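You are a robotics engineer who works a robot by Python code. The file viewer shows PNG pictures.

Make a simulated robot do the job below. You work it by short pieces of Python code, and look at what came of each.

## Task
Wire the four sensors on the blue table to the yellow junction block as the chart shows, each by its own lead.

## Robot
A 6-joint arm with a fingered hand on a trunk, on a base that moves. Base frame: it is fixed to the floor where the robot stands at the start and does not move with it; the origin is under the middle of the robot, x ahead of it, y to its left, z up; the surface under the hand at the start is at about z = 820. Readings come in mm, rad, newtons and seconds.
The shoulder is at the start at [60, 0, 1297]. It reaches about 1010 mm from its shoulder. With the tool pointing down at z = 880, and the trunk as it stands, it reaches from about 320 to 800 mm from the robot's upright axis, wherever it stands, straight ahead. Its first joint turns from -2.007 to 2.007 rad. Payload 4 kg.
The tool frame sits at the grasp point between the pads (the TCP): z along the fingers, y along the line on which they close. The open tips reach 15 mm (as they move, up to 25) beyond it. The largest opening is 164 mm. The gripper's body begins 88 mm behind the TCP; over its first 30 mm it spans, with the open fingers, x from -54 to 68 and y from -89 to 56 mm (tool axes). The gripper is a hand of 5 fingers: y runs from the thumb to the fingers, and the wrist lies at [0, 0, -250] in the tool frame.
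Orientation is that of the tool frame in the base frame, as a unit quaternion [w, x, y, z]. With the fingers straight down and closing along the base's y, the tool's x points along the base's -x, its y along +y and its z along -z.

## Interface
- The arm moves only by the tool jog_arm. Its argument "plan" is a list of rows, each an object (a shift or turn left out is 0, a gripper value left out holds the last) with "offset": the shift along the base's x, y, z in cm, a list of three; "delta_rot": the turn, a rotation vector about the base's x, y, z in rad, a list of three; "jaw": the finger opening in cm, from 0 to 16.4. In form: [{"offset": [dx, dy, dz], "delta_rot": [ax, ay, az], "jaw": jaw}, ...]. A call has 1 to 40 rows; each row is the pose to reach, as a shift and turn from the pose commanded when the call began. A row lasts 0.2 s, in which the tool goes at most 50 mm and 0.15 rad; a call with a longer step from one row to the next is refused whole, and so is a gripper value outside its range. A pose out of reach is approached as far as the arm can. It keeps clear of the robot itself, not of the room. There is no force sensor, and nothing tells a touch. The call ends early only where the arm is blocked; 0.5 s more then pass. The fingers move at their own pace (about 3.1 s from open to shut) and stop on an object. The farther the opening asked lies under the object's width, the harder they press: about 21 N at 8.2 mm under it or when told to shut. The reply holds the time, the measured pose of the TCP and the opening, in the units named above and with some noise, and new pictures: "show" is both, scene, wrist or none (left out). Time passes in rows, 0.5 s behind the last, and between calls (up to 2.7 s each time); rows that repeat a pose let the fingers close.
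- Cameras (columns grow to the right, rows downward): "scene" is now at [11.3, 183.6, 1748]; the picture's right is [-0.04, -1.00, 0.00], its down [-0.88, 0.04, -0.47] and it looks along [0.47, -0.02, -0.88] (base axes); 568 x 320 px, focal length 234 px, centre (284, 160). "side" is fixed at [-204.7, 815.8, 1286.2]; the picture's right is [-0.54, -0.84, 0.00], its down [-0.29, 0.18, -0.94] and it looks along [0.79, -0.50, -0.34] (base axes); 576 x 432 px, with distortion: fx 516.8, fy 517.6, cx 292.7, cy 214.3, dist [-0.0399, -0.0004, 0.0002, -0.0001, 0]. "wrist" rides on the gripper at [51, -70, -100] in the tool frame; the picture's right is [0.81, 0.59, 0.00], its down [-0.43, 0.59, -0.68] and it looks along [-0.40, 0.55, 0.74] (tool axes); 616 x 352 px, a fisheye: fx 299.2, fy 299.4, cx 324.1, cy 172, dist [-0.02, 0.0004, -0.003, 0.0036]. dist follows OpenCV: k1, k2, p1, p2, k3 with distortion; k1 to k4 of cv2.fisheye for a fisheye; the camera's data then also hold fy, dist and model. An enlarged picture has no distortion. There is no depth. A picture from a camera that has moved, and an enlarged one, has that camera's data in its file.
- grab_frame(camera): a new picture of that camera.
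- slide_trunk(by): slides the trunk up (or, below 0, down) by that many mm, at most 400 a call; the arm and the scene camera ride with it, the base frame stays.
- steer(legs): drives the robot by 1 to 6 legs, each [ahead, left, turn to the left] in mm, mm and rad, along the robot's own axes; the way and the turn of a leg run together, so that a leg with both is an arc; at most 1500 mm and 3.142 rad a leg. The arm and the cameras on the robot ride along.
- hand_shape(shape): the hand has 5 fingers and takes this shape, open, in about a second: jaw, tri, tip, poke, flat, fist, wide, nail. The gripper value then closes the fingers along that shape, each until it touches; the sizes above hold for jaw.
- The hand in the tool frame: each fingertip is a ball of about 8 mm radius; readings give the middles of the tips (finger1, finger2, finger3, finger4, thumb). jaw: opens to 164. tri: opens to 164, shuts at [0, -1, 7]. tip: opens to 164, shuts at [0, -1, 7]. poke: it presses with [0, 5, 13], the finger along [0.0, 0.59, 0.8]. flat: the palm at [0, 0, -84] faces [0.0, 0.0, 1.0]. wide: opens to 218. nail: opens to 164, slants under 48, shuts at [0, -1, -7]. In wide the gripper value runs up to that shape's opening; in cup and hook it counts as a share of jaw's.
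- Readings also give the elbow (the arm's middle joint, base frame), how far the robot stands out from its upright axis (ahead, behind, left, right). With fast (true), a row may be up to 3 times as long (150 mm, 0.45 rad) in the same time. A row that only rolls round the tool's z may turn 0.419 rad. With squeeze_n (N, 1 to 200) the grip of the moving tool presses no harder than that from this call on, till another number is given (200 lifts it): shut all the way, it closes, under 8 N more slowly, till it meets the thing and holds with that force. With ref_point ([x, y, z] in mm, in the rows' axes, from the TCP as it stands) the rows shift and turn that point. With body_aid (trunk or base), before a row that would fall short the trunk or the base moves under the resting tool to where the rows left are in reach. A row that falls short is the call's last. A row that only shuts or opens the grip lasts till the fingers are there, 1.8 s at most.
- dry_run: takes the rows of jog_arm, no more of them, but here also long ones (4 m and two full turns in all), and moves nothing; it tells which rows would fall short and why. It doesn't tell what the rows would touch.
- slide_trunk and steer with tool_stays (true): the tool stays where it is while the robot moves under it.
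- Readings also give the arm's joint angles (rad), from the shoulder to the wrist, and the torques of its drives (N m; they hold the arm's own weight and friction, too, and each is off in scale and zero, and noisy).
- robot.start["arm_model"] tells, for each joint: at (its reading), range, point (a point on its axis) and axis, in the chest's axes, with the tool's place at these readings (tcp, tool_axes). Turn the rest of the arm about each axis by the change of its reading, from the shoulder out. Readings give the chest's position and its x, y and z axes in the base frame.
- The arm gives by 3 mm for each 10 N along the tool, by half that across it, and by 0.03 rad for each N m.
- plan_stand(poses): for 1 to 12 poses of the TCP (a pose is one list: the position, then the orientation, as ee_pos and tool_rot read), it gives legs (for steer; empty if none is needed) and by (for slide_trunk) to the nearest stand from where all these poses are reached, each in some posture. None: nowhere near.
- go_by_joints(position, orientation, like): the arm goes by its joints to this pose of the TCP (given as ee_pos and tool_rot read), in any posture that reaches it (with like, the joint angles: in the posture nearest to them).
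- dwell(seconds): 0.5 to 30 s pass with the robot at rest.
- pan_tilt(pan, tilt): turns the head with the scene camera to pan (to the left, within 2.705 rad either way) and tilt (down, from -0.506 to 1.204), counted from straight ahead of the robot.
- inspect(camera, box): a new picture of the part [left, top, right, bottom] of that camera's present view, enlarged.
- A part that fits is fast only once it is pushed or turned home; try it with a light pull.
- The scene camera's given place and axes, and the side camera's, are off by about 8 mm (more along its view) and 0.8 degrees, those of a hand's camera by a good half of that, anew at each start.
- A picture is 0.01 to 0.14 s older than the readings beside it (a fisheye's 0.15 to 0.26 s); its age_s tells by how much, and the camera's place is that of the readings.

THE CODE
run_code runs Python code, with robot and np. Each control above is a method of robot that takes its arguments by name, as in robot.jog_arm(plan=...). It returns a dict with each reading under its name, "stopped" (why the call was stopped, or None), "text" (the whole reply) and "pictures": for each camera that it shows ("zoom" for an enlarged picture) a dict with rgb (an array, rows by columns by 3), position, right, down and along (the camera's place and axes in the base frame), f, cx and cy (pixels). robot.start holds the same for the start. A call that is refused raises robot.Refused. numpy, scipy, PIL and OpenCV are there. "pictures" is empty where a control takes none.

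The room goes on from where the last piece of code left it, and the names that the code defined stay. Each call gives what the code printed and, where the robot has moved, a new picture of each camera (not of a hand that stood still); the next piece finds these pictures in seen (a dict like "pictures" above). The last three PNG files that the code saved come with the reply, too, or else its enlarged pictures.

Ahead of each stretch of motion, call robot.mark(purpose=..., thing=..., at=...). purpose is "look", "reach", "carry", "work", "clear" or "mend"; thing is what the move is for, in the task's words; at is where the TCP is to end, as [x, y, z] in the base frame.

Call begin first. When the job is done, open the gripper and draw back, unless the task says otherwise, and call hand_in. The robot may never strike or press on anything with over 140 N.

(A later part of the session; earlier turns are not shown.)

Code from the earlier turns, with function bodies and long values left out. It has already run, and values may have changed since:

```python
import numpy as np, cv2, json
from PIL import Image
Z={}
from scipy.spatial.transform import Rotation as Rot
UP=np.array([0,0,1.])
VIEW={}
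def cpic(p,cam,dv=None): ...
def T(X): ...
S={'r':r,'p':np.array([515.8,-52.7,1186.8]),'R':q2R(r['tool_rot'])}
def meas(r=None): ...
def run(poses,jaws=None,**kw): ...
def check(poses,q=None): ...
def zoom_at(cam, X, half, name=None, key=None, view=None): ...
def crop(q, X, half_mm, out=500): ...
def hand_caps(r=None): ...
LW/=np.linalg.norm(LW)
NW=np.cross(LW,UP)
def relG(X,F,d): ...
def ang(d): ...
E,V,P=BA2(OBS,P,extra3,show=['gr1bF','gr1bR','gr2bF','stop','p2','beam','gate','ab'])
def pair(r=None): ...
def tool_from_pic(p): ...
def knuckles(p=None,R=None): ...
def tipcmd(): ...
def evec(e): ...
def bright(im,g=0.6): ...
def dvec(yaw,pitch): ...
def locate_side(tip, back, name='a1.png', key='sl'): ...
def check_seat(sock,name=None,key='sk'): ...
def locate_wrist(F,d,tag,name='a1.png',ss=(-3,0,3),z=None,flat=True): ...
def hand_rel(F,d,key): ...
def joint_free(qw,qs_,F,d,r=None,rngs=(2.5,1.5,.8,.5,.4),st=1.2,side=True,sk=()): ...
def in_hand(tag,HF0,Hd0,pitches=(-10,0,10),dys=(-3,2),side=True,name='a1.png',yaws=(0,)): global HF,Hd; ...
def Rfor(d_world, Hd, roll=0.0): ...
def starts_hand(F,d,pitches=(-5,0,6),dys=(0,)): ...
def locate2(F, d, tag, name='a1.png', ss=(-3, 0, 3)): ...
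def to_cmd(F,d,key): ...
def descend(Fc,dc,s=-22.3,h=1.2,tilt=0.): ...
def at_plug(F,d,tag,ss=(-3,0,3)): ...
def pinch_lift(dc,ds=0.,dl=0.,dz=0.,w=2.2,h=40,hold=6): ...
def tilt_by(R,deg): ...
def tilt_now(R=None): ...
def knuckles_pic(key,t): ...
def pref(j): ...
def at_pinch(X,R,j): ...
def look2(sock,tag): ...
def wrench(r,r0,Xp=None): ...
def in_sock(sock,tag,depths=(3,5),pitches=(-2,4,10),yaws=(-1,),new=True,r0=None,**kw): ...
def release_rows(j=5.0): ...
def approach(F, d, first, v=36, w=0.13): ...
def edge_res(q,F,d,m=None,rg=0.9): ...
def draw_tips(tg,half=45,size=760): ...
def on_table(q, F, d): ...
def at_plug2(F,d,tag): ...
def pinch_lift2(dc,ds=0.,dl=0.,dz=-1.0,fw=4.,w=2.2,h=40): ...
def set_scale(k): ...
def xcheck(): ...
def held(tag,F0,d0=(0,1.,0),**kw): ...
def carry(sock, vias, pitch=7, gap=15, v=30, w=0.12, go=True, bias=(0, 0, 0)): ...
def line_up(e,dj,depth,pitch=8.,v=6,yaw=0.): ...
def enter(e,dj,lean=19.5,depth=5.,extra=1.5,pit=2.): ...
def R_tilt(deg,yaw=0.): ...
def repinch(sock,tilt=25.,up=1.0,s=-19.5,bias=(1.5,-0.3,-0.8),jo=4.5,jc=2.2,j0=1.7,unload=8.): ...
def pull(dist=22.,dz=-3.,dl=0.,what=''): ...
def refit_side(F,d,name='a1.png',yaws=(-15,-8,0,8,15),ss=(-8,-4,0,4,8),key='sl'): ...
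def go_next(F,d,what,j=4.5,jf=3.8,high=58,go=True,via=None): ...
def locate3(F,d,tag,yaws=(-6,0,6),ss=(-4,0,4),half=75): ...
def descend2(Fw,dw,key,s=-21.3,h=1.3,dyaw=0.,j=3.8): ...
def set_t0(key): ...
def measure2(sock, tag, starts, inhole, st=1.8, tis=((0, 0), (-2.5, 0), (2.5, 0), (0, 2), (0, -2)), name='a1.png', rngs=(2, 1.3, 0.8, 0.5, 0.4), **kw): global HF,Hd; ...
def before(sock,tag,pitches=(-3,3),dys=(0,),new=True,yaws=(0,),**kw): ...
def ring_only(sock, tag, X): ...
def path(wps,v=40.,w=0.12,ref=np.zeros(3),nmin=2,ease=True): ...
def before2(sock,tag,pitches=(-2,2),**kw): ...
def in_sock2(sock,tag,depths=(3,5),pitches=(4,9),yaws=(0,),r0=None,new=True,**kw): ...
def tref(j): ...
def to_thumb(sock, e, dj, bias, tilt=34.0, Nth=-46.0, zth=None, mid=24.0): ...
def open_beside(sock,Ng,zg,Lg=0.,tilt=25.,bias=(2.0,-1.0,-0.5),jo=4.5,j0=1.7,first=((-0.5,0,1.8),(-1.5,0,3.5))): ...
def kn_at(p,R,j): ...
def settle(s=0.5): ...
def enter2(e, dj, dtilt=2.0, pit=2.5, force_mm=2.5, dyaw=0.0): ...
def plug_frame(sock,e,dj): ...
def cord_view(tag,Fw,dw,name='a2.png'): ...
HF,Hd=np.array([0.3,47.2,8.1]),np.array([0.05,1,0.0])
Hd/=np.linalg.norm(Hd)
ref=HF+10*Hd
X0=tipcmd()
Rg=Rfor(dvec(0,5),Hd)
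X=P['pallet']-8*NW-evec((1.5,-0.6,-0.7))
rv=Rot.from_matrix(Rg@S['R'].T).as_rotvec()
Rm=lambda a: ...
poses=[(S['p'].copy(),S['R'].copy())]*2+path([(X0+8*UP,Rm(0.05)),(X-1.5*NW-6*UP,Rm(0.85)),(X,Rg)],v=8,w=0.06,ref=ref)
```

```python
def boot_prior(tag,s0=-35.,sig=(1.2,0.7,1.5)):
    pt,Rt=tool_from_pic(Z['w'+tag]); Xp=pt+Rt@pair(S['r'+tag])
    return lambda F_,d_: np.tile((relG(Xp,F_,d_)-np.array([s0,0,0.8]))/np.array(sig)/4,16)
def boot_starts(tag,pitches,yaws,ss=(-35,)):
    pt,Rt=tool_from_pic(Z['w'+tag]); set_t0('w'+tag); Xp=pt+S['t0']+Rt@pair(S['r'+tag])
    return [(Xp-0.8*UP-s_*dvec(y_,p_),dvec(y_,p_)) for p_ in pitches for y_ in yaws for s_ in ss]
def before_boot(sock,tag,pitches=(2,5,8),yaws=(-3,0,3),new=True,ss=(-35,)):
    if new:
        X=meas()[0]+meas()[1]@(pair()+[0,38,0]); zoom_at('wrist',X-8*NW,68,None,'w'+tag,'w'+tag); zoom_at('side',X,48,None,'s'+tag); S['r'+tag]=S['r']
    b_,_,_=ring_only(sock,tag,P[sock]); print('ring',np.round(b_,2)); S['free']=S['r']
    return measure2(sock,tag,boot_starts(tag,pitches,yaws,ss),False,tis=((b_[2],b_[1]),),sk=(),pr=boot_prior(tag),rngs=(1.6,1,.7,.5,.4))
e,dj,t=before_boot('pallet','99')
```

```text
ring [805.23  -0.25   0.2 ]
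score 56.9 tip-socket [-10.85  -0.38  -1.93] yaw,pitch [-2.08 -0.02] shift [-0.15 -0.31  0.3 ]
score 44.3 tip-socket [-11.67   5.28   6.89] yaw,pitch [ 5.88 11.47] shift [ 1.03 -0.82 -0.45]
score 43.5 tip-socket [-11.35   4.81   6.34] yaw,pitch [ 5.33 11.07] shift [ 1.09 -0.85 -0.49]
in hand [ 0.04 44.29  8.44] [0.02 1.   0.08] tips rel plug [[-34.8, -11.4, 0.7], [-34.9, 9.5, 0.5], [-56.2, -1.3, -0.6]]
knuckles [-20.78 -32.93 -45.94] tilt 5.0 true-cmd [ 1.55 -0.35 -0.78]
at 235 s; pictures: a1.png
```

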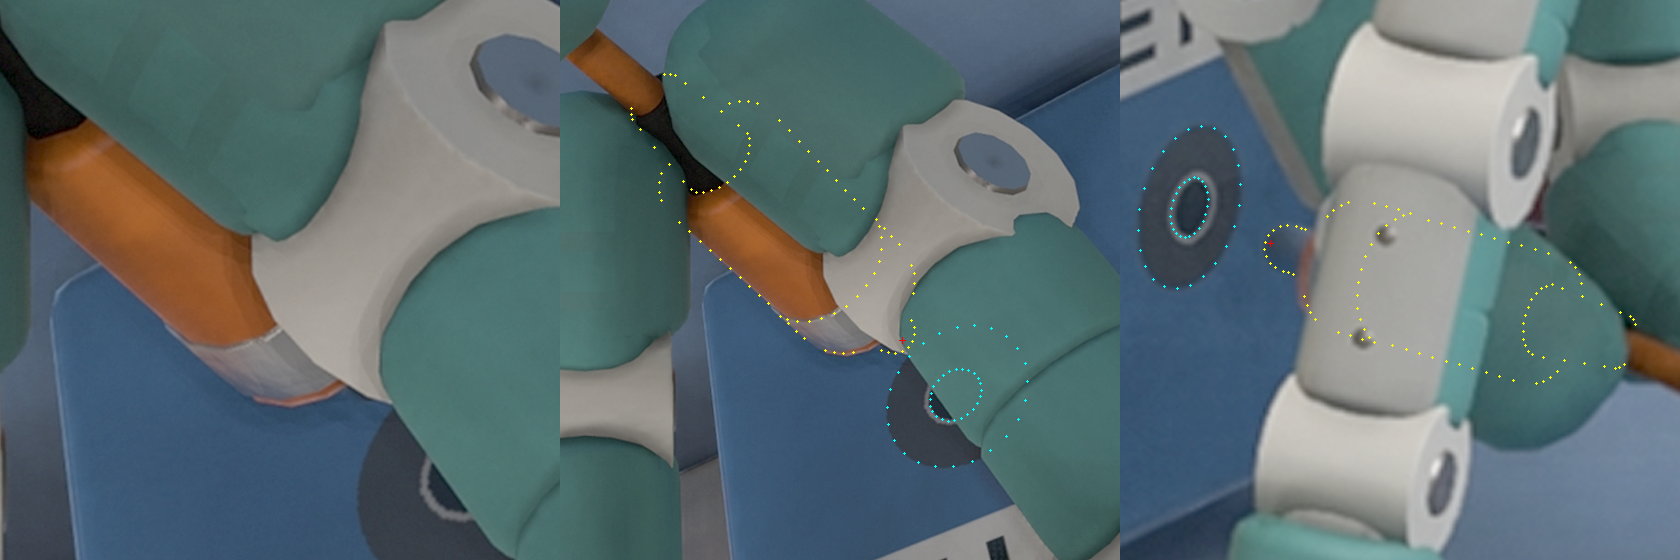

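```python
r=line_up(e,dj,-2.0,pitch=3.5,yaw=0,v=4); settle()
```

```text
knuckles [-17.83 -27.47 -39.02]
t 236.6 stopped None tcp(T) [ -58.69 -200.82  869.4 ] err [ 0.2  -0.93  1.35] rot err mrad [-5.49  5.42 -5.4 ] w 17.8
  q [-0.29  0.87  0.    1.26  0.02  0.87 -0.07] tq [  1.23 -23.18   0.4   -9.55  -0.03  -0.35  -0.02] chest z 1098.2
  tips f2,f3,th [[10.9, 9.5, 5.0], [-10.0, 9.7, 5.2], [0.4, -11.8, 4.6]]
t 237.1 stopped None tcp(T) [ -58.75 -200.69  869.3 ] err [ 0.14 -0.8   1.25] rot err mrad [-5.49  5.42 -5.4 ] w 17.8
  q [-0.29  0.87  0.    1.26  0.02  0.87 -0.07] tq [  1.5  -23.17  -0.18  -9.47   0.    -0.32   0.03] chest z 1098.2
  tips f2,f3,th [[10.9, 9.5, 5.0], [-10.0, 9.7, 5.2], [0.4, -11.8, 4.6]]
at 237 s; pictures: scene, wrist, side
```

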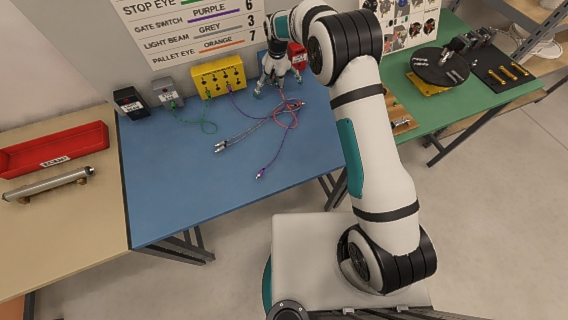

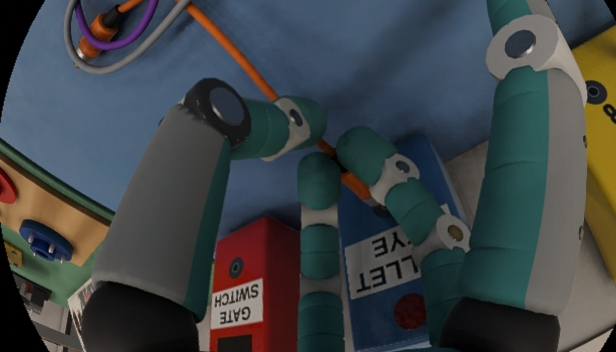

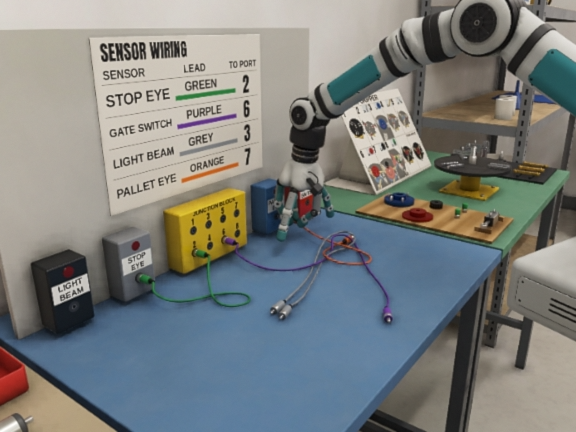

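```python
e,dj,t=before_boot('pallet','100',pitches=(0,2.5,5),yaws=(-2,1))
```

```text
ring [603.79  -0.4   -0.4 ]
score 51.9 tip-socket [-1.54 -0.87  0.72] yaw,pitch [-0.66  3.63] shift [ 0.63 -0.4  -1.  ]
score 48.0 tip-socket [-1.55 -1.32 -0.8 ] yaw,pitch [-1.5   0.17] shift [ 0.44 -0.32 -0.89]
score 37.7 tip-socket [-1.94 -1.   -1.51] yaw,pitch [-0.72  0.11] shift [ 0.3  -0.29 -0.82]
in hand [-0.   44.29  8.37] [0.01 1.   0.08] tips rel plug [[-34.9, -11.1, 0.6], [-34.8, 9.8, 0.3], [-56.2, -0.8, -0.7]]
knuckles [-15.52 -25.35 -37.02] tilt 8.5 true-cmd [ 1.97 -1.   -0.31]
at 237 s; pictures: a1.png
```

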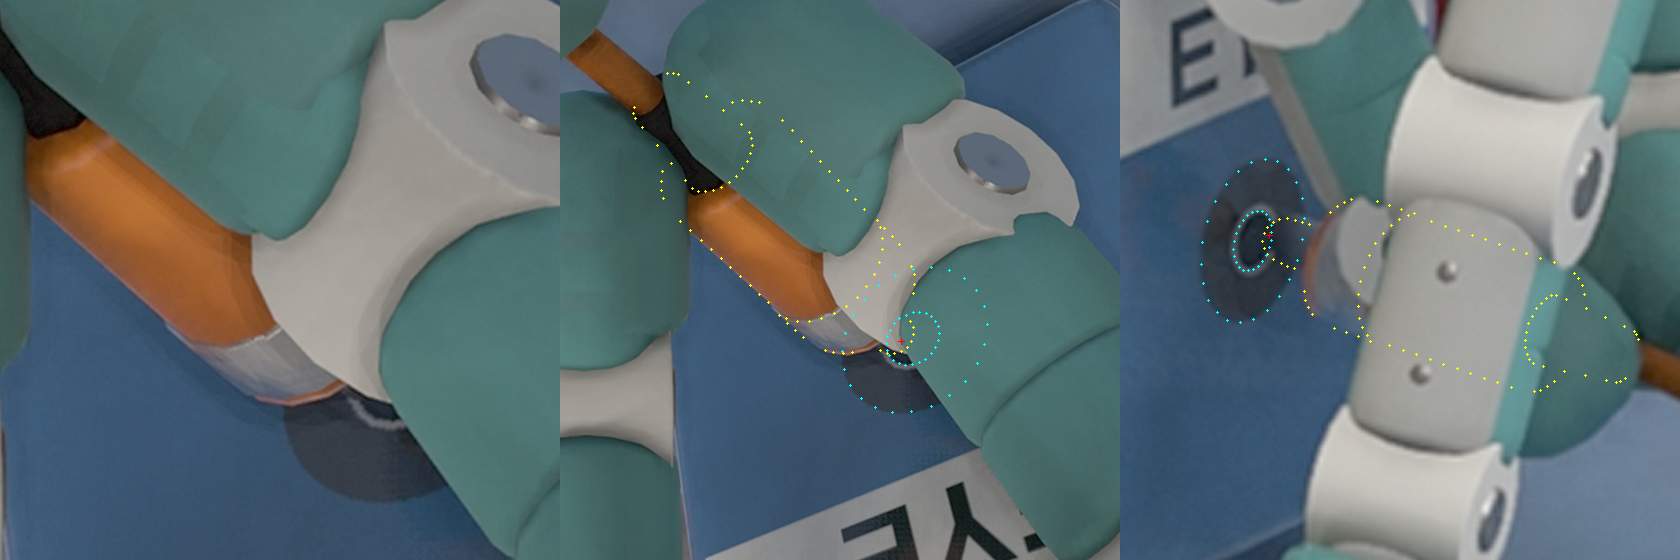

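```python
import inspect as _ins
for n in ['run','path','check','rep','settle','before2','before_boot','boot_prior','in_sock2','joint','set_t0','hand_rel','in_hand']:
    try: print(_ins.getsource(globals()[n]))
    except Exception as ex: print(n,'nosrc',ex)
print(e,ang(dj),HF,Hd,tilt_now(),knuckles())
for c in ('scene','side','wrist'):
    p=robot.grab_frame(camera=c)['pictures'][c]; Image.fromarray(p['rgb']).resize((p['rgb'].shape[1]*2,p['rgb'].shape[0]*2),Image.LANCZOS).save(f'v_{c}.png')
```

```text
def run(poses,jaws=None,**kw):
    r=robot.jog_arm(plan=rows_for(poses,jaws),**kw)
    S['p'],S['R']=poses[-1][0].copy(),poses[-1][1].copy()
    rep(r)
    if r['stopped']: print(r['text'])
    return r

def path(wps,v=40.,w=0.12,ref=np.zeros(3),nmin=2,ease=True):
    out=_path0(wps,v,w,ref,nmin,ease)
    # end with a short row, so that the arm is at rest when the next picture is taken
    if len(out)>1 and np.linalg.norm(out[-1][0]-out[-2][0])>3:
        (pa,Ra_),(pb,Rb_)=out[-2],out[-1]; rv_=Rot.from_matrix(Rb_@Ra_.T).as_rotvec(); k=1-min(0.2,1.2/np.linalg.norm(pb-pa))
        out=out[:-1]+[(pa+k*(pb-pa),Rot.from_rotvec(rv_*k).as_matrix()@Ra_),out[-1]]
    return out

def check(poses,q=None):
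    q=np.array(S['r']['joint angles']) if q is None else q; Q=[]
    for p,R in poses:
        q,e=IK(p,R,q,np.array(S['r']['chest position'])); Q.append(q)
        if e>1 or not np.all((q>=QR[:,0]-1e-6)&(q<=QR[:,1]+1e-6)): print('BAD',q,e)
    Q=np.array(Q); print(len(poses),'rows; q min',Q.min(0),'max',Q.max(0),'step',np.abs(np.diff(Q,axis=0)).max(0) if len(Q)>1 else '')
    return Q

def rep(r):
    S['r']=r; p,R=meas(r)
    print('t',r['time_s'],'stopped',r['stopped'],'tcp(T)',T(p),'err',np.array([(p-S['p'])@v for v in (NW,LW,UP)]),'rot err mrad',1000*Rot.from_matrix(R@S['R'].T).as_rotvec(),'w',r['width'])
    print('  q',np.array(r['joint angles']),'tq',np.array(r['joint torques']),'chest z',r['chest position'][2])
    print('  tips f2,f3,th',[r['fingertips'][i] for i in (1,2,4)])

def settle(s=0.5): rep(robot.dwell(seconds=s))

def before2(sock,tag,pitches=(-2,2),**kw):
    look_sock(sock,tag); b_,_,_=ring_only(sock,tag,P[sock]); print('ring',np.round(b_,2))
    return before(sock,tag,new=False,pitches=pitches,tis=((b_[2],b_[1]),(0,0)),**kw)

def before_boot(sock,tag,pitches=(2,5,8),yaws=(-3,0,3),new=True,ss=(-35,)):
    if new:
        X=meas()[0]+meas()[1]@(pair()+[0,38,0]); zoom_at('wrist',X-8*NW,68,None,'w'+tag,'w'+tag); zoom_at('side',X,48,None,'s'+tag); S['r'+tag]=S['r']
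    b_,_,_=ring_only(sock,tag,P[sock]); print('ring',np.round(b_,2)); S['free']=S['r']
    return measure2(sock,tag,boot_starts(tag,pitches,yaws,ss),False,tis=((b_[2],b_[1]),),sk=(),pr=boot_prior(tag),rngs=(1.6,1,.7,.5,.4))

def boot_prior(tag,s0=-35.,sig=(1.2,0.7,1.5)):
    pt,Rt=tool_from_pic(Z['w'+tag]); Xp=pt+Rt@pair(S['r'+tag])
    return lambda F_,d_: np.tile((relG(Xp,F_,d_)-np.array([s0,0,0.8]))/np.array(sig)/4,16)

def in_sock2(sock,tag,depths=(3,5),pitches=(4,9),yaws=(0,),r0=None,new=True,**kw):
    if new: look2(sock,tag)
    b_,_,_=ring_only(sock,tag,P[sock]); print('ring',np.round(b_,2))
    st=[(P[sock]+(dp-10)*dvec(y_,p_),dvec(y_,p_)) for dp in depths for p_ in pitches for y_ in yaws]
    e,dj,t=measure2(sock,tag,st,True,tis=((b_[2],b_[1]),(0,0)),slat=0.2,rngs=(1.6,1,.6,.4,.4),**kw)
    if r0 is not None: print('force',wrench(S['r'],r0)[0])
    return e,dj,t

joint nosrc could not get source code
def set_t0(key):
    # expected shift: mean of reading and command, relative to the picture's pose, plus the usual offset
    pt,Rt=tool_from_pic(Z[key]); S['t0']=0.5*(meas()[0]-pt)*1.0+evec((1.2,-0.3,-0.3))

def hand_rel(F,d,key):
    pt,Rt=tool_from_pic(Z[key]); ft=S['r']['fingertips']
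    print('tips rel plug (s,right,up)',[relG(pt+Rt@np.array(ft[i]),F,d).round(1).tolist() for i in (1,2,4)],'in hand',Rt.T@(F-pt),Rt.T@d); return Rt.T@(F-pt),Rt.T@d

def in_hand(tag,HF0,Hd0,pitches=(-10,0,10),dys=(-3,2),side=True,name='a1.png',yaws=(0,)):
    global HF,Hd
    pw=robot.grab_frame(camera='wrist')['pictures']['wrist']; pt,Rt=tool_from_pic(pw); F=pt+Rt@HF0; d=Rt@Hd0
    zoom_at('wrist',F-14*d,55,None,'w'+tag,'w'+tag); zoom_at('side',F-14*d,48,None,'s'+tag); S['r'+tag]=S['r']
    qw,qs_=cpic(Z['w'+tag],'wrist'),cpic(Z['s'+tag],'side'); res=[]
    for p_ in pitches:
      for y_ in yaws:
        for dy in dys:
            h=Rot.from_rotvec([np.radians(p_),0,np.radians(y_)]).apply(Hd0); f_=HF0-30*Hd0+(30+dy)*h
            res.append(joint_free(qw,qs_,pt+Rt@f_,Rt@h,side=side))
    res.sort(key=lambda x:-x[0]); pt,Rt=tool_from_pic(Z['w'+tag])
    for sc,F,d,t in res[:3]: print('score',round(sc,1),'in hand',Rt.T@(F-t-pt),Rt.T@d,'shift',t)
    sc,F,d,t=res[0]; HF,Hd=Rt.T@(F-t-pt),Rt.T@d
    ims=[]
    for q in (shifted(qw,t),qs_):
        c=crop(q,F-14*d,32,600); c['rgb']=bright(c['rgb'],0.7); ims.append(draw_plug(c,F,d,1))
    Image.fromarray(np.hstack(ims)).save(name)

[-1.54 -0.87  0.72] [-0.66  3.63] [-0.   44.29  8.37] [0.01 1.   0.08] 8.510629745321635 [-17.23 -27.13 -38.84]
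at 237 s; pictures: v_scene.png, v_side.png, v_wrist.png
```

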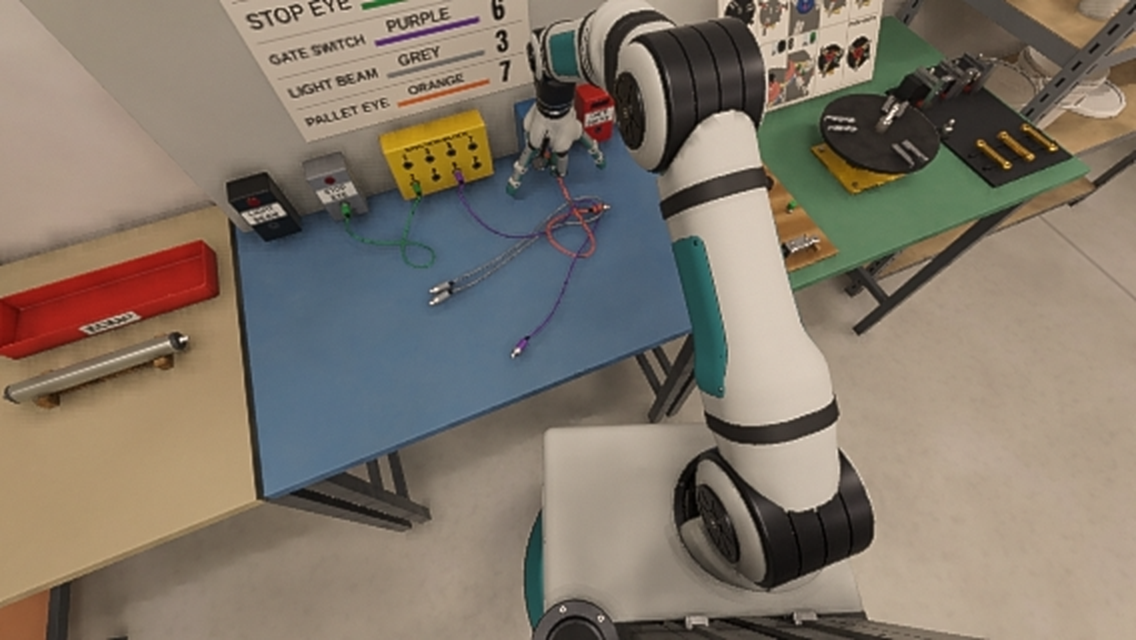

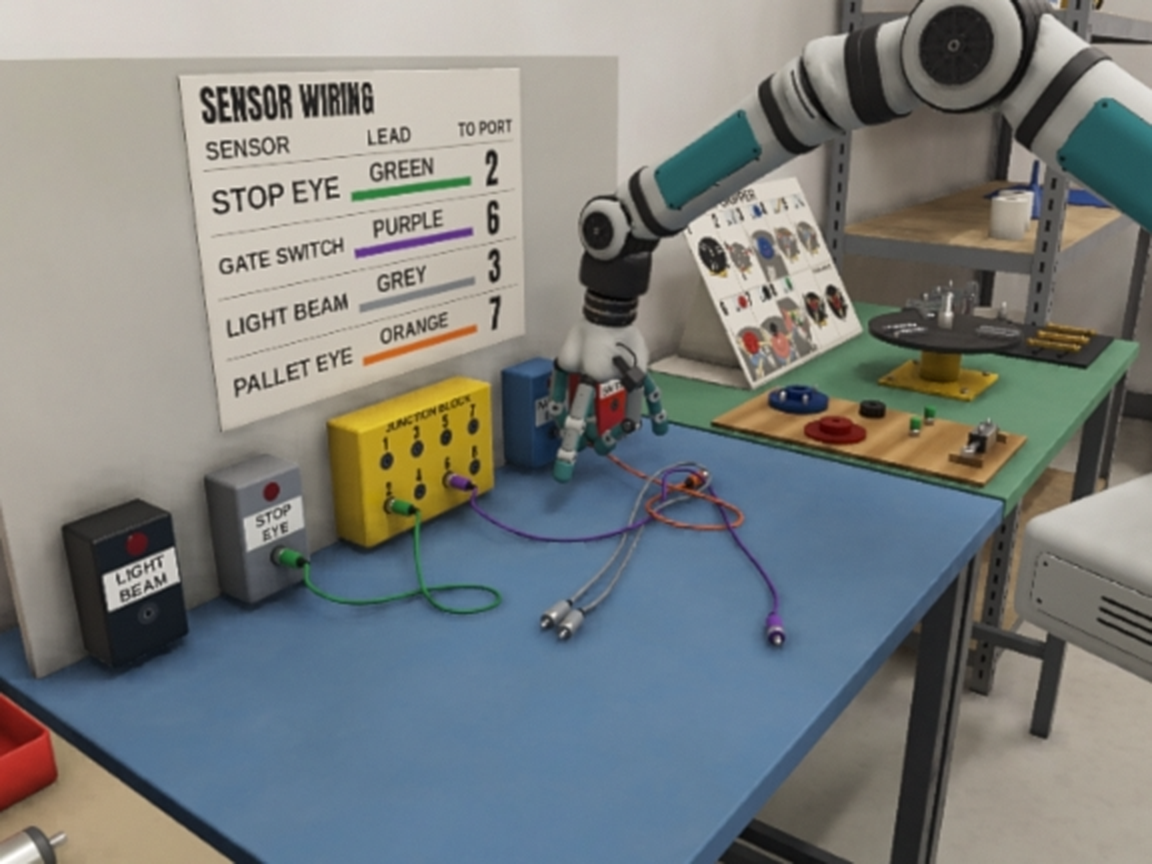

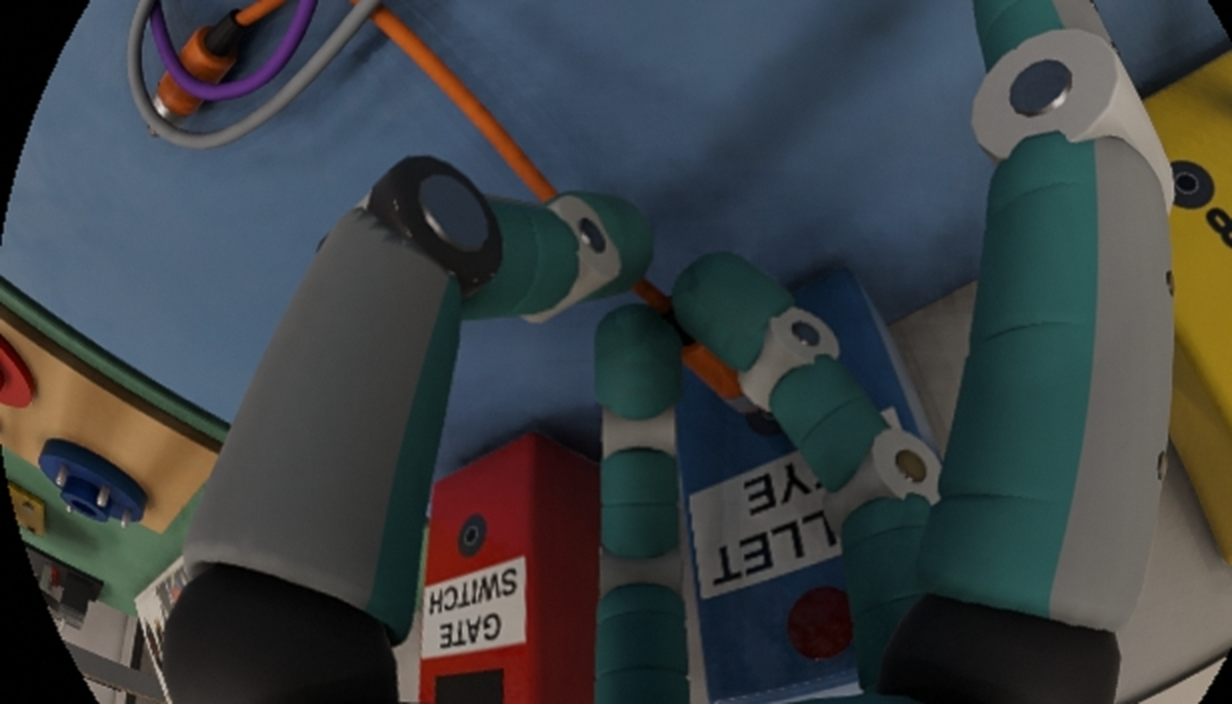

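```python
def enter3(e,dj,dtilt=2.,pit=1.5,force_mm=2.5,dyaw=0.,lever=45.,k=1.15):
    ref=HF+10*Hd; X0=tipcmd(); R0=S['R']; R1=Rot.from_rotvec(UP*np.radians(dyaw)).as_matrix()@tilt_by(R0,dtilt); p_=ang(dj)[1]+dtilt
    c_=-1.0*e[1]*LW+(-e[2]+2.5*np.sin(np.radians(p_)))*UP; up_=lever*np.sin(np.radians(p_-pit))*k
    def at(n,a=1.,u=0.): 
        R=Rot.from_rotvec(Rot.from_matrix(R1@R0.T).as_rotvec()*a).as_matrix()@R0; return (X0+a*c_+(n-e[0])*NW+u*up_*UP-R@ref,R)
    poses=[]
    if e[0]<-4: poses+=[at(e[0]+0.3*(-1.5-e[0]),0.55)]
    poses+=[at(min(-1.0,e[0]+0.8*(-1.0-e[0])),1),at(0.5),at(2.5,1,0.05),at(3.9,1,0.3),at(4.8,1,0.6),at(5.0+0.5*force_mm,1,0.85),at(5+0.85*force_mm,1,0.97),at(5+force_mm,1,1)]
    kn=[knuckles(*q_).max().round(1) for q_ in poses]; print('raise',round(up_,1),'knuckles',kn); assert max(kn)<0.5
    return run(poses)
robot.mark(purpose='work',thing='orange lead into the PALLET EYE socket',at=(S['p']+9*NW).tolist())
r=enter3(e,dj,dtilt=2.5,pit=2.0,force_mm=2.5)
settle()
print('force',wrench(S['r'],S['free'])[0])
def in_boot(sock,tag,depths=(3,5),pitches=(0,4),yaws=(0,),r0=None,new=True):
    if new:
        X=meas()[0]+meas()[1]@(pair()+[0,38,0]); zoom_at('wrist',X-8*NW,68,None,'w'+tag,'w'+tag); zoom_at('side',X,48,None,'s'+tag); S['r'+tag]=S['r']
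    return in_sock2(sock,tag,depths=depths,pitches=pitches,yaws=yaws,r0=r0,new=False,sk=(),pr=boot_prior(tag))
e,dj,t=in_boot('pallet','101',r0=S['free'])
```

```text
raise 3.7 knuckles [np.float64(-19.4), np.float64(-17.7), np.float64(-15.7), np.float64(-14.3), np.float64(-13.4), np.float64(-12.0), np.float64(-11.1), np.float64(-10.7)]
t 239.1 stopped None tcp(T) [ -50.38 -198.1   869.  ] err [-0.54  0.92  0.08] rot err mrad [-4.78  2.93 -3.49] w 13.8
  q [-0.29  0.86  0.    1.27  0.02  0.82 -0.07] tq [  1.51 -23.4   -0.04  -9.51  -0.03  -0.31  -0.16] chest z 1098.2
  tips f2,f3,th [[7.4, 10.8, 6.6], [-7.9, 11.0, 6.3], [0.8, -14.1, 6.2]]
t 239.6 stopped None tcp(T) [ -50.38 -198.1   868.9 ] err [-0.54  0.92 -0.02] rot err mrad [-4.78  2.93 -3.49] w 13.1
  q [-0.29  0.86  0.    1.27  0.02  0.82 -0.07] tq [  1.26 -22.84  -0.28  -9.48   0.05  -0.36  -0.03] chest z 1098.2
  tips f2,f3,th [[9.1, 13.0, 6.9], [-9.7, 11.4, 5.9], [0.1, -14.8, 6.9]]
force [ 0.32  0.3  -0.42]
ring [739.18   0.05  -0.1 ]
score 37.9 tip-socket [ 6.06  0.3  -1.02] yaw,pitch [-0.64  1.87] shift [-0.88  0.33  0.59]
score 37.8 tip-socket [ 6.28 -0.02 -1.2 ] yaw,pitch [-1.4   1.52] shift [-0.25  0.07  0.23]
score 35.2 tip-socket [ 5.09  1.62 -0.29] yaw,pitch [1.46 2.64] shift [-1.9   0.79  1.24]
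in hand [-1.16 43.09 13.47] [0.01 0.99 0.16] tips rel plug [[-30.7, -10.5, 1.8], [-32.5, 8.3, 2.5], [-58.2, -1.7, -2.5]]
knuckles [ -9.15 -15.8  -25.3 ] tilt 11.0 true-cmd [0.72 0.48 0.58]
force [ 0.32  0.3  -0.42]
at 240 s; pictures: scene, wrist, side, a1.png
```

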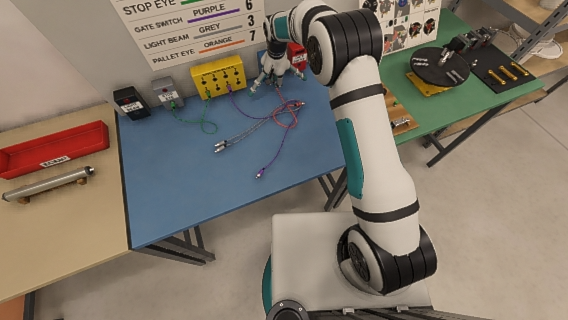

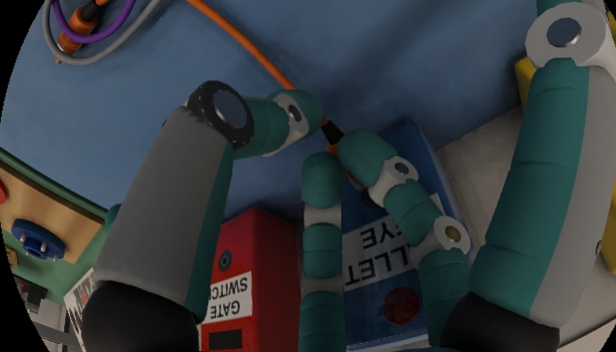

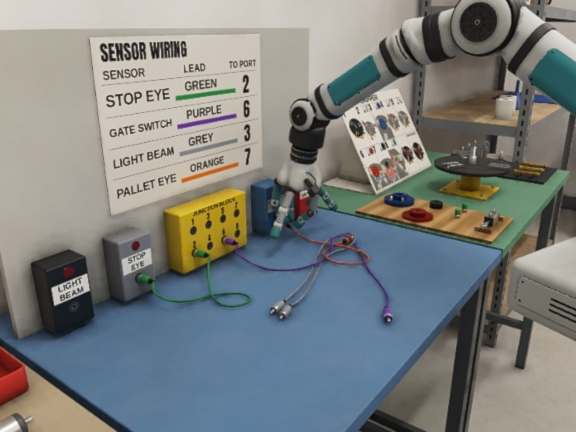

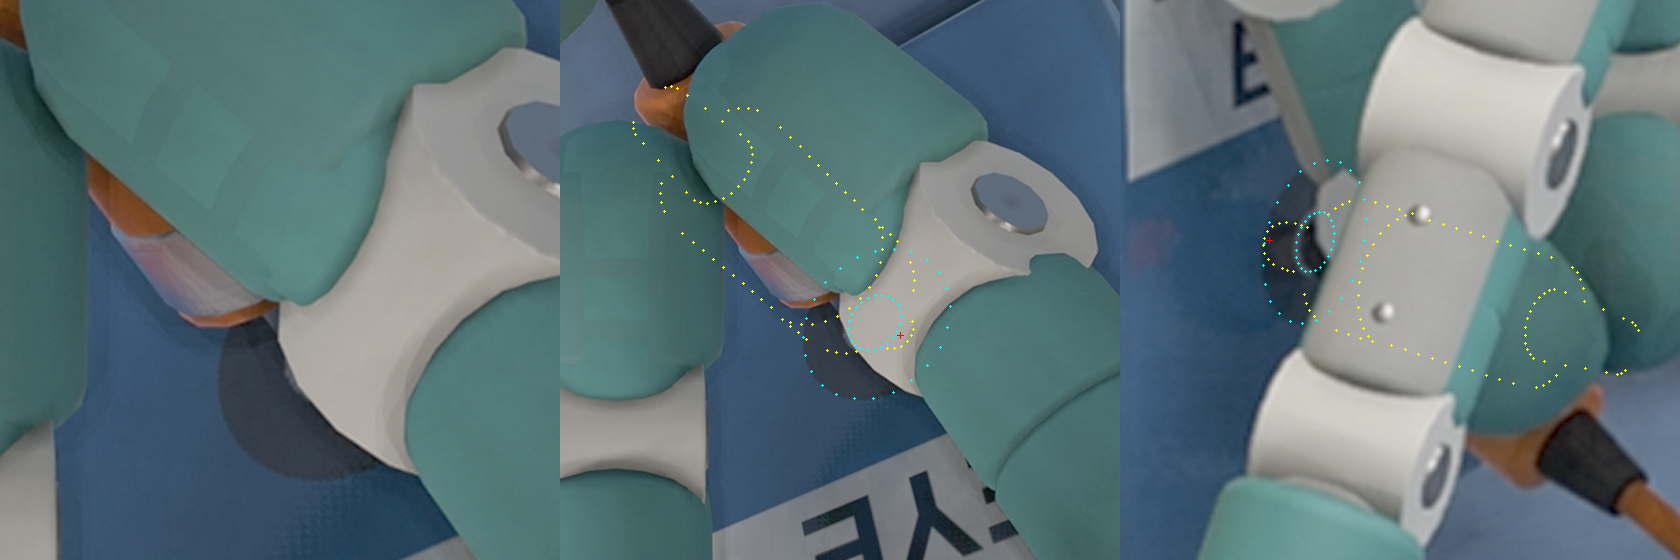

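```python
X=P['pallet']-20*NW-6*UP
zoom_at('side',X,48,None,'s101b'); zoom_at('wrist',X,75,None,'w101b','w101b'); S['r101b']=S['r']
a=crop(cpic(Z['s101b'],'side'),X,45,800); b=crop(cpic(Z['w101b'],'wrist'),X,45,800)
Image.fromarray(np.hstack([bright(a['rgb'],0.75),bright(b['rgb'],0.75)])).save('a1.png')
zoom_at('scene',X,30,'a2.png','c101b')
```

```text
at 240 s; pictures: a1.png, a2.png
```

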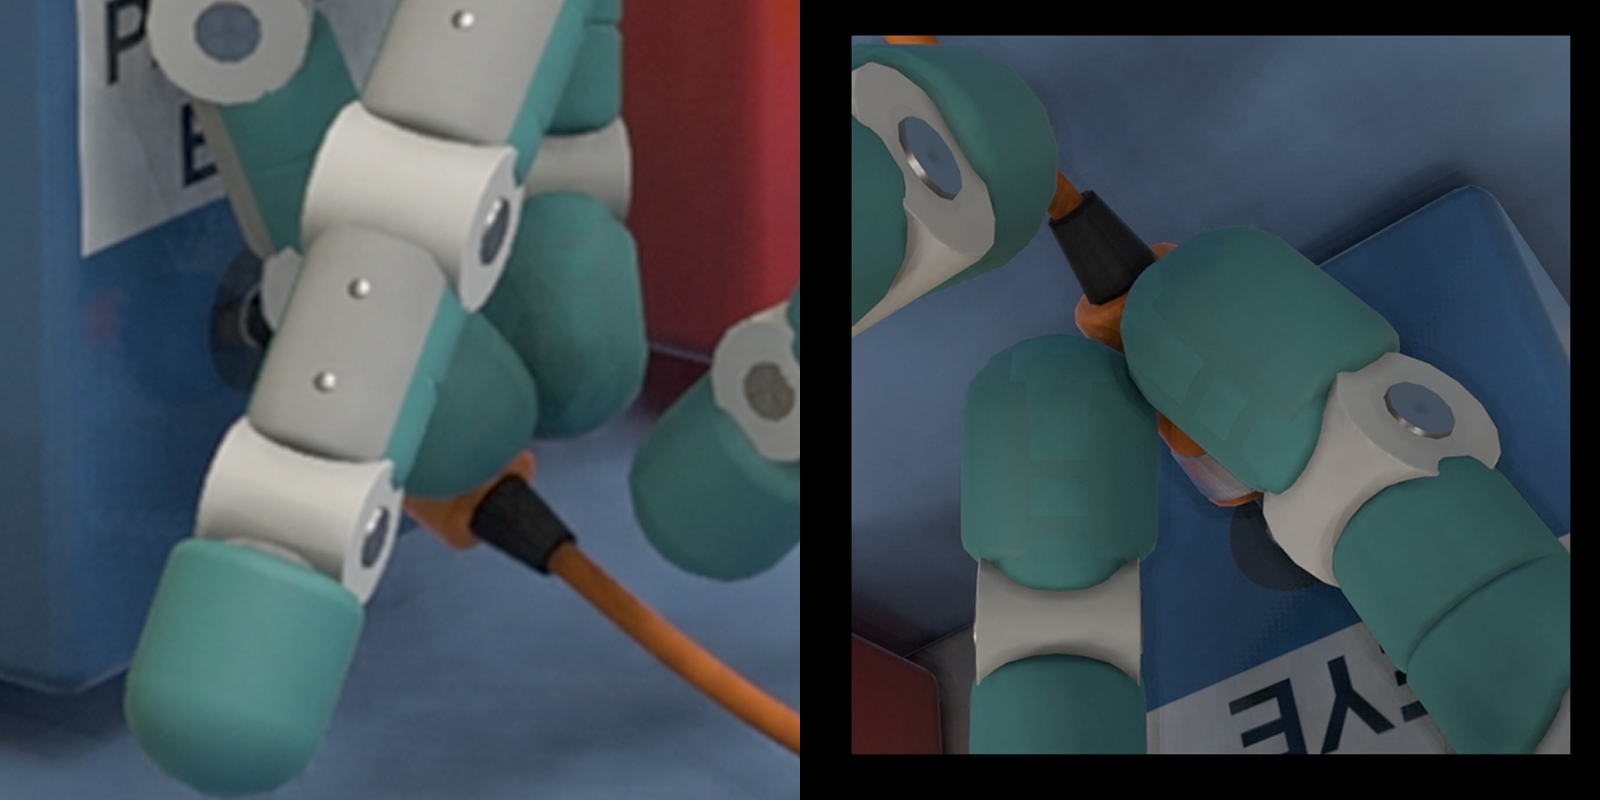

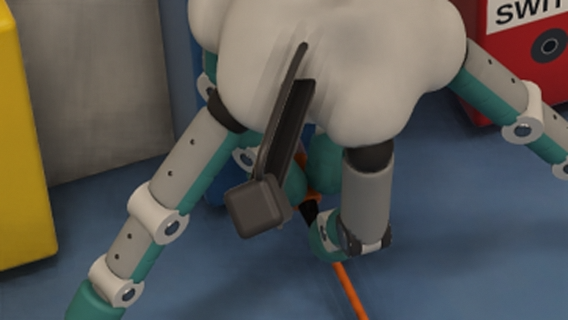

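```python
Z['s101c']=Z['s101b']; Z['w101c']=Z['w101b']; VIEW['s101c']='s101c'; VIEW['w101c']='w101c'; S['r101c']=S['r']
b_,_,_=ring_only('pallet','101c',P['pallet']); print(b_)
st=[(P['pallet']+(dp-10)*dvec(y_,p_),dvec(y_,p_)) for dp in (0,3) for p_ in (14,22) for y_ in (0,)]
e,dj,t=measure2('pallet','101c',st,False,tis=((0,0),),rngs=(2,1.3,.8,.5,.4))
print(S['r']['fingertips'],S['r']['width'])
```

```text
(np.float64(692.6149515332849), np.float64(-0.10000000000000231), np.float64(-0.10000000000000231))
score 90.2 tip-socket [0.95 0.22 0.85] yaw,pitch [-0.45 24.8 ] shift [ 0.39 -0.28 -0.34]
score 54.7 tip-socket [ 4.48 -1.75 -2.94] yaw,pitch [-2.32 19.09] shift [-0.77  0.24  0.4 ]
score 48.6 tip-socket [-0.    1.43 -0.92] yaw,pitch [ 2.87 14.04] shift [ 0.11 -0.15 -0.16]
in hand [-0.77 37.51 13.5 ] [ 0.01  0.97 -0.24] tips rel plug [[-22.1, -10.1, 12.3], [-23.6, 8.6, 13.7], [-49.2, -1.5, 19.0]]
knuckles [ -7.87 -14.53 -24.02] tilt 11.0 true-cmd [ 1.99 -0.13 -0.35]
[[112.4, -36.5, -11.5], [9.1, 13.0, 6.9], [-9.7, 11.4, 5.9], [-112.9, -36.7, -11.4], [0.1, -14.8, 6.9]] 13.1
at 240 s; pictures: a1.png
```

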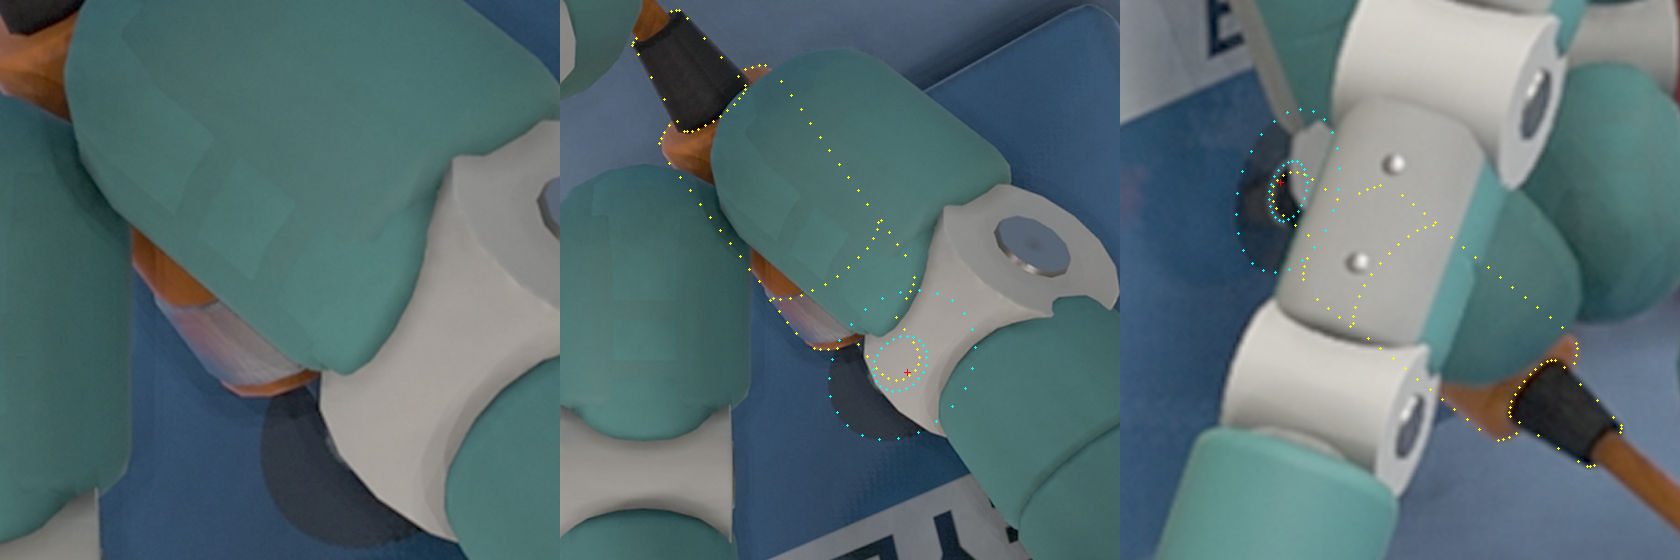

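```python
for j in (1.4,2.2,3.5,4.0,4.5):
    print(j,[ (tl, kn_at(*at_pinch(P['pallet']-30*NW,R_tilt(tl),j),j).round(1).tolist()) for tl in (0,10,15,20,25,30)])
c=hand_caps(S['r'])
for f_ in c: print([T(x).round(0).tolist() for x in f_])
pw=robot.grab_frame(camera='wrist')['pictures']['wrist']
Fo=P['pallet']+evec(e)-10*dj; do=dj.copy()
X=Fo-70*do
zoom_at('side',X,70,'a1.png','tmp'); zoom_at('scene',X,40,'a2.png','tmp2')
print({k:T(v).round(1).tolist() for k,v in P.items()})
```

```text
1.4 [(0, [4.4, -8.2, -20.8]), (10, [-4.0, -11.1, -20.8]), (15, [-8.3, -12.7, -20.8]), (20, [-12.8, -14.3, -20.8]), (25, [-17.3, -16.0, -20.8]), (30, [-21.9, -17.7, -20.8])]
2.2 [(0, [3.9, -8.2, -20.8]), (10, [-4.4, -11.0, -20.8]), (15, [-8.8, -12.6, -20.8]), (20, [-13.3, -14.2, -20.8]), (25, [-17.9, -15.9, -20.8]), (30, [-22.4, -17.6, -20.8])]
3.5 [(0, [2.7, -8.3, -20.8]), (10, [-5.8, -11.2, -20.8]), (15, [-10.2, -12.8, -20.8]), (20, [-14.7, -14.4, -20.8]), (25, [-19.3, -16.1, -20.8]), (30, [-23.8, -17.8, -20.8])]
4.0 [(0, [2.1, -8.4, -20.8]), (10, [-6.4, -11.3, -20.8]), (15, [-10.9, -12.9, -20.8]), (20, [-15.4, -14.5, -20.8]), (25, [-20.0, -16.2, -20.8]), (30, [-24.5, -17.9, -20.8])]
4.5 [(0, [1.5, -8.5, -20.8]), (10, [-7.1, -11.5, -20.8]), (15, [-11.6, -13.1, -20.8]), (20, [-16.2, -14.7, -20.8]), (25, [-20.8, -16.4, -20.8]), (30, [-25.3, -18.2, -20.8])]
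[[-80.0, -156.0, 955.0], [-83.0, -122.0, 916.0], [-85.0, -100.0, 891.0], [-87.0, -85.0, 874.0]]
[[-32.0, -173.0, 964.0], [-20.0, -171.0, 914.0], [-27.0, -180.0, 882.0], [-36.0, -189.0, 865.0]]
[[-32.0, -225.0, 964.0], [-21.0, -227.0, 914.0], [-28.0, -218.0, 882.0], [-38.0, -208.0, 865.0]]
[[-81.0, -240.0, 955.0], [-86.0, -274.0, 916.0], [-89.0, -296.0, 890.0], [-90.0, -310.0, 873.0]]
[[-111.0, -197.0, 949.0], [-103.0, -197.0, 899.0], [-82.0, -198.0, 872.0], [-64.0, -198.0, 859.0]]
{'beam': [0.0, 330.2, 865.7], 'gate': [-0.5, -331.2, 865.7], 'gr1F': [-320.5, 228.1, 827.5], 'gr1R': [-316.7, 200.4, 827.5], 'gr1bF': [-319.3, 238.6, 827.5], 'gr1bR': [-319.0, 210.5, 827.4], 'gr2F': [-360.0, 222.2, 827.5], 'gr2R': [-356.4, 194.4, 827.5], 'gr2bF': [-364.8, 225.7, 827.5], 'gr2bR': [-361.1, 197.9, 827.4], 'gy1back': [-229.9, 56.7, 828.4], 'gy2back': [-270.4, 64.9, 828.5], 'or1tip': [-193.1, -267.8, 827.5], 'or2tip': [-206.3, -305.6, 827.6], 'p1': [-0.1, 62.5, 912.8], 'p2': [-0.1, 62.5, 865.7], 'p3': [-0.1, 20.5, 912.8], 'p4': [-0.2, 20.5, 865.8], 'p5': [-0.2, -21.7, 912.8], 'p6': [-0.2, -21.7, 865.7], 'p7': [-0.2, -63.8, 912.8], 'p8': [-0.2, -63.8, 865.7], 'pallet': [-0.4, -200.9, 865.7], 'pu1tip': [-372.3, 66.5, 827.4], 'pu2tip': [-412.0, 58.9, 827.4], 'stop': [-0.1, 200.0, 865.7], 'ab': [-807.2, -130.8, 0.0]}
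at 240 s; pictures: a1.png, a2.png
```

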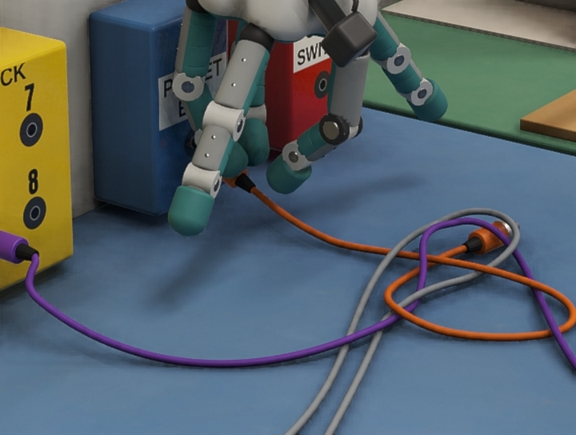

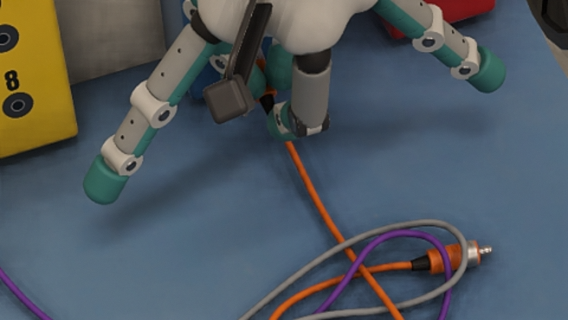

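```python
bias=evec((2.0,-0.2,-0.4))
rt=np.cross(do,UP); rt/=np.linalg.norm(rt); uo=np.cross(rt,do)
R0=S['R']; X0=S['p']+R0@pref(1.4); print('pair now (true) rel plug',relG(X0+bias,Fo,do))
R1=R_tilt(20,-10.5); rv=Rot.from_matrix(R1@R0.T).as_rotvec(); Rm=lambda a:Rot.from_rotvec(rv*a).as_matrix()@R0
Xg=Fo-20.3*do-4.0*uo-bias; Xa=X0+((Xg-X0)@LW)*LW
seq=[(X0+0.8*UP-0.5*NW,Rm(.2),1.6,4.3),(Xa+0.8*UP-1*NW,Rm(.5),2.6,None),(Xa+0.3*UP-0.5*NW,Rm(.8),3.6,None),(0.9*Xa+0.1*Xg,R1,4.3,None),(0.6*Xa+0.4*Xg,R1,4.3,None),(0.28*Xa+0.72*Xg,R1,4.3,None),(0.06*Xa+0.94*Xg,R1,4.3,None),(Xg,R1,4.3,None)]
poses=[at_pinch(X,R,j) for X,R,j,_ in seq]; check(poses)
kn=[kn_at(p,R,j).max().round(1)+2 for (p,R),(_,_,j,_) in zip(poses,seq)]; print(kn,'thumb',T(poses[-1][0]+R1@tref(4.3)+bias)); assert max(kn)<0
robot.mark(purpose='mend',thing='orange plug that slipped at the PALLET EYE socket',at=poses[-1][0].tolist())
r=run(poses,[j for *_,j in seq],squeeze_n=5)
settle()
X=P['pallet']-20*NW-6*UP
zoom_at('side',X,48,None,'s102'); zoom_at('wrist',X,75,None,'w102','w102'); S['r102']=S['r']
e,dj,t=measure2('pallet','102',[(Fo,do),(Fo-2*UP,dvec(0,28))],False,tis=((0,0),),rngs=(2,1.3,.8,.5,.4))
```

```text
pair now (true) rel plug [-23.05  -1.07  12.63]
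8 rows; q min [-0.31  0.77  0.    1.31 -0.09  0.53 -0.03] max [-0.29  0.84  0.    1.5   0.01  0.76  0.2 ] step [0.01 0.04 0.   0.08 0.04 0.09 0.09]
[np.float64(-10.1), np.float64(-12.1), np.float64(-13.3), np.float64(-13.2), np.float64(-10.4), np.float64(-7.300000000000001), np.float64(-5.2), np.float64(-4.7)] thumb [ -74.66 -191.34  831.81]
t 241.5 stopped None tcp(T) [ -51.36 -197.3   847.4 ] err [ 0.16 -1.5  -1.46] rot err mrad [2.38 1.25 1.13] w 42.6
  q [-0.31  0.81  0.    1.46 -0.09  0.53  0.2 ] tq [  2.27 -22.02   0.11  -9.64   0.08  -0.38  -0.1 ] chest z 1098.2
  tips f2,f3,th [[16.4, 23.5, 6.8], [-16.8, 24.0, 6.6], [0.0, -29.9, 6.6]]
t 242.0 stopped None tcp(T) [ -51.46 -197.26  847.3 ] err [ 0.07 -1.46 -1.56] rot err mrad [2.38 1.25 1.13] w 42.6
  q [-0.31  0.81  0.    1.46 -0.09  0.53  0.2 ] tq [  1.31 -21.93  -0.19  -9.52  -0.08  -0.53  -0.07] chest z 1098.2
  tips f2,f3,th [[16.4, 23.5, 6.8], [-16.8, 24.0, 6.6], [0.0, -29.9, 6.6]]
score 113.4 tip-socket [0.99 0.13 0.47] yaw,pitch [-0.58 24.09] shift [0.21 0.05 0.34]
in hand [ 3.57 43.48  1.66] [ 0.16  0.98 -0.08] tips rel plug [[-18.1, -15.5, -4.7], [-22.7, 17.2, -2.2], [-73.2, -8.0, 0.3]]
knuckles [ -5.3   -5.64 -13.34] tilt 19.7 true-cmd [ 1.61 -0.91 -0.01]
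at 242 s; pictures: scene, wrist, side, a1.png
```

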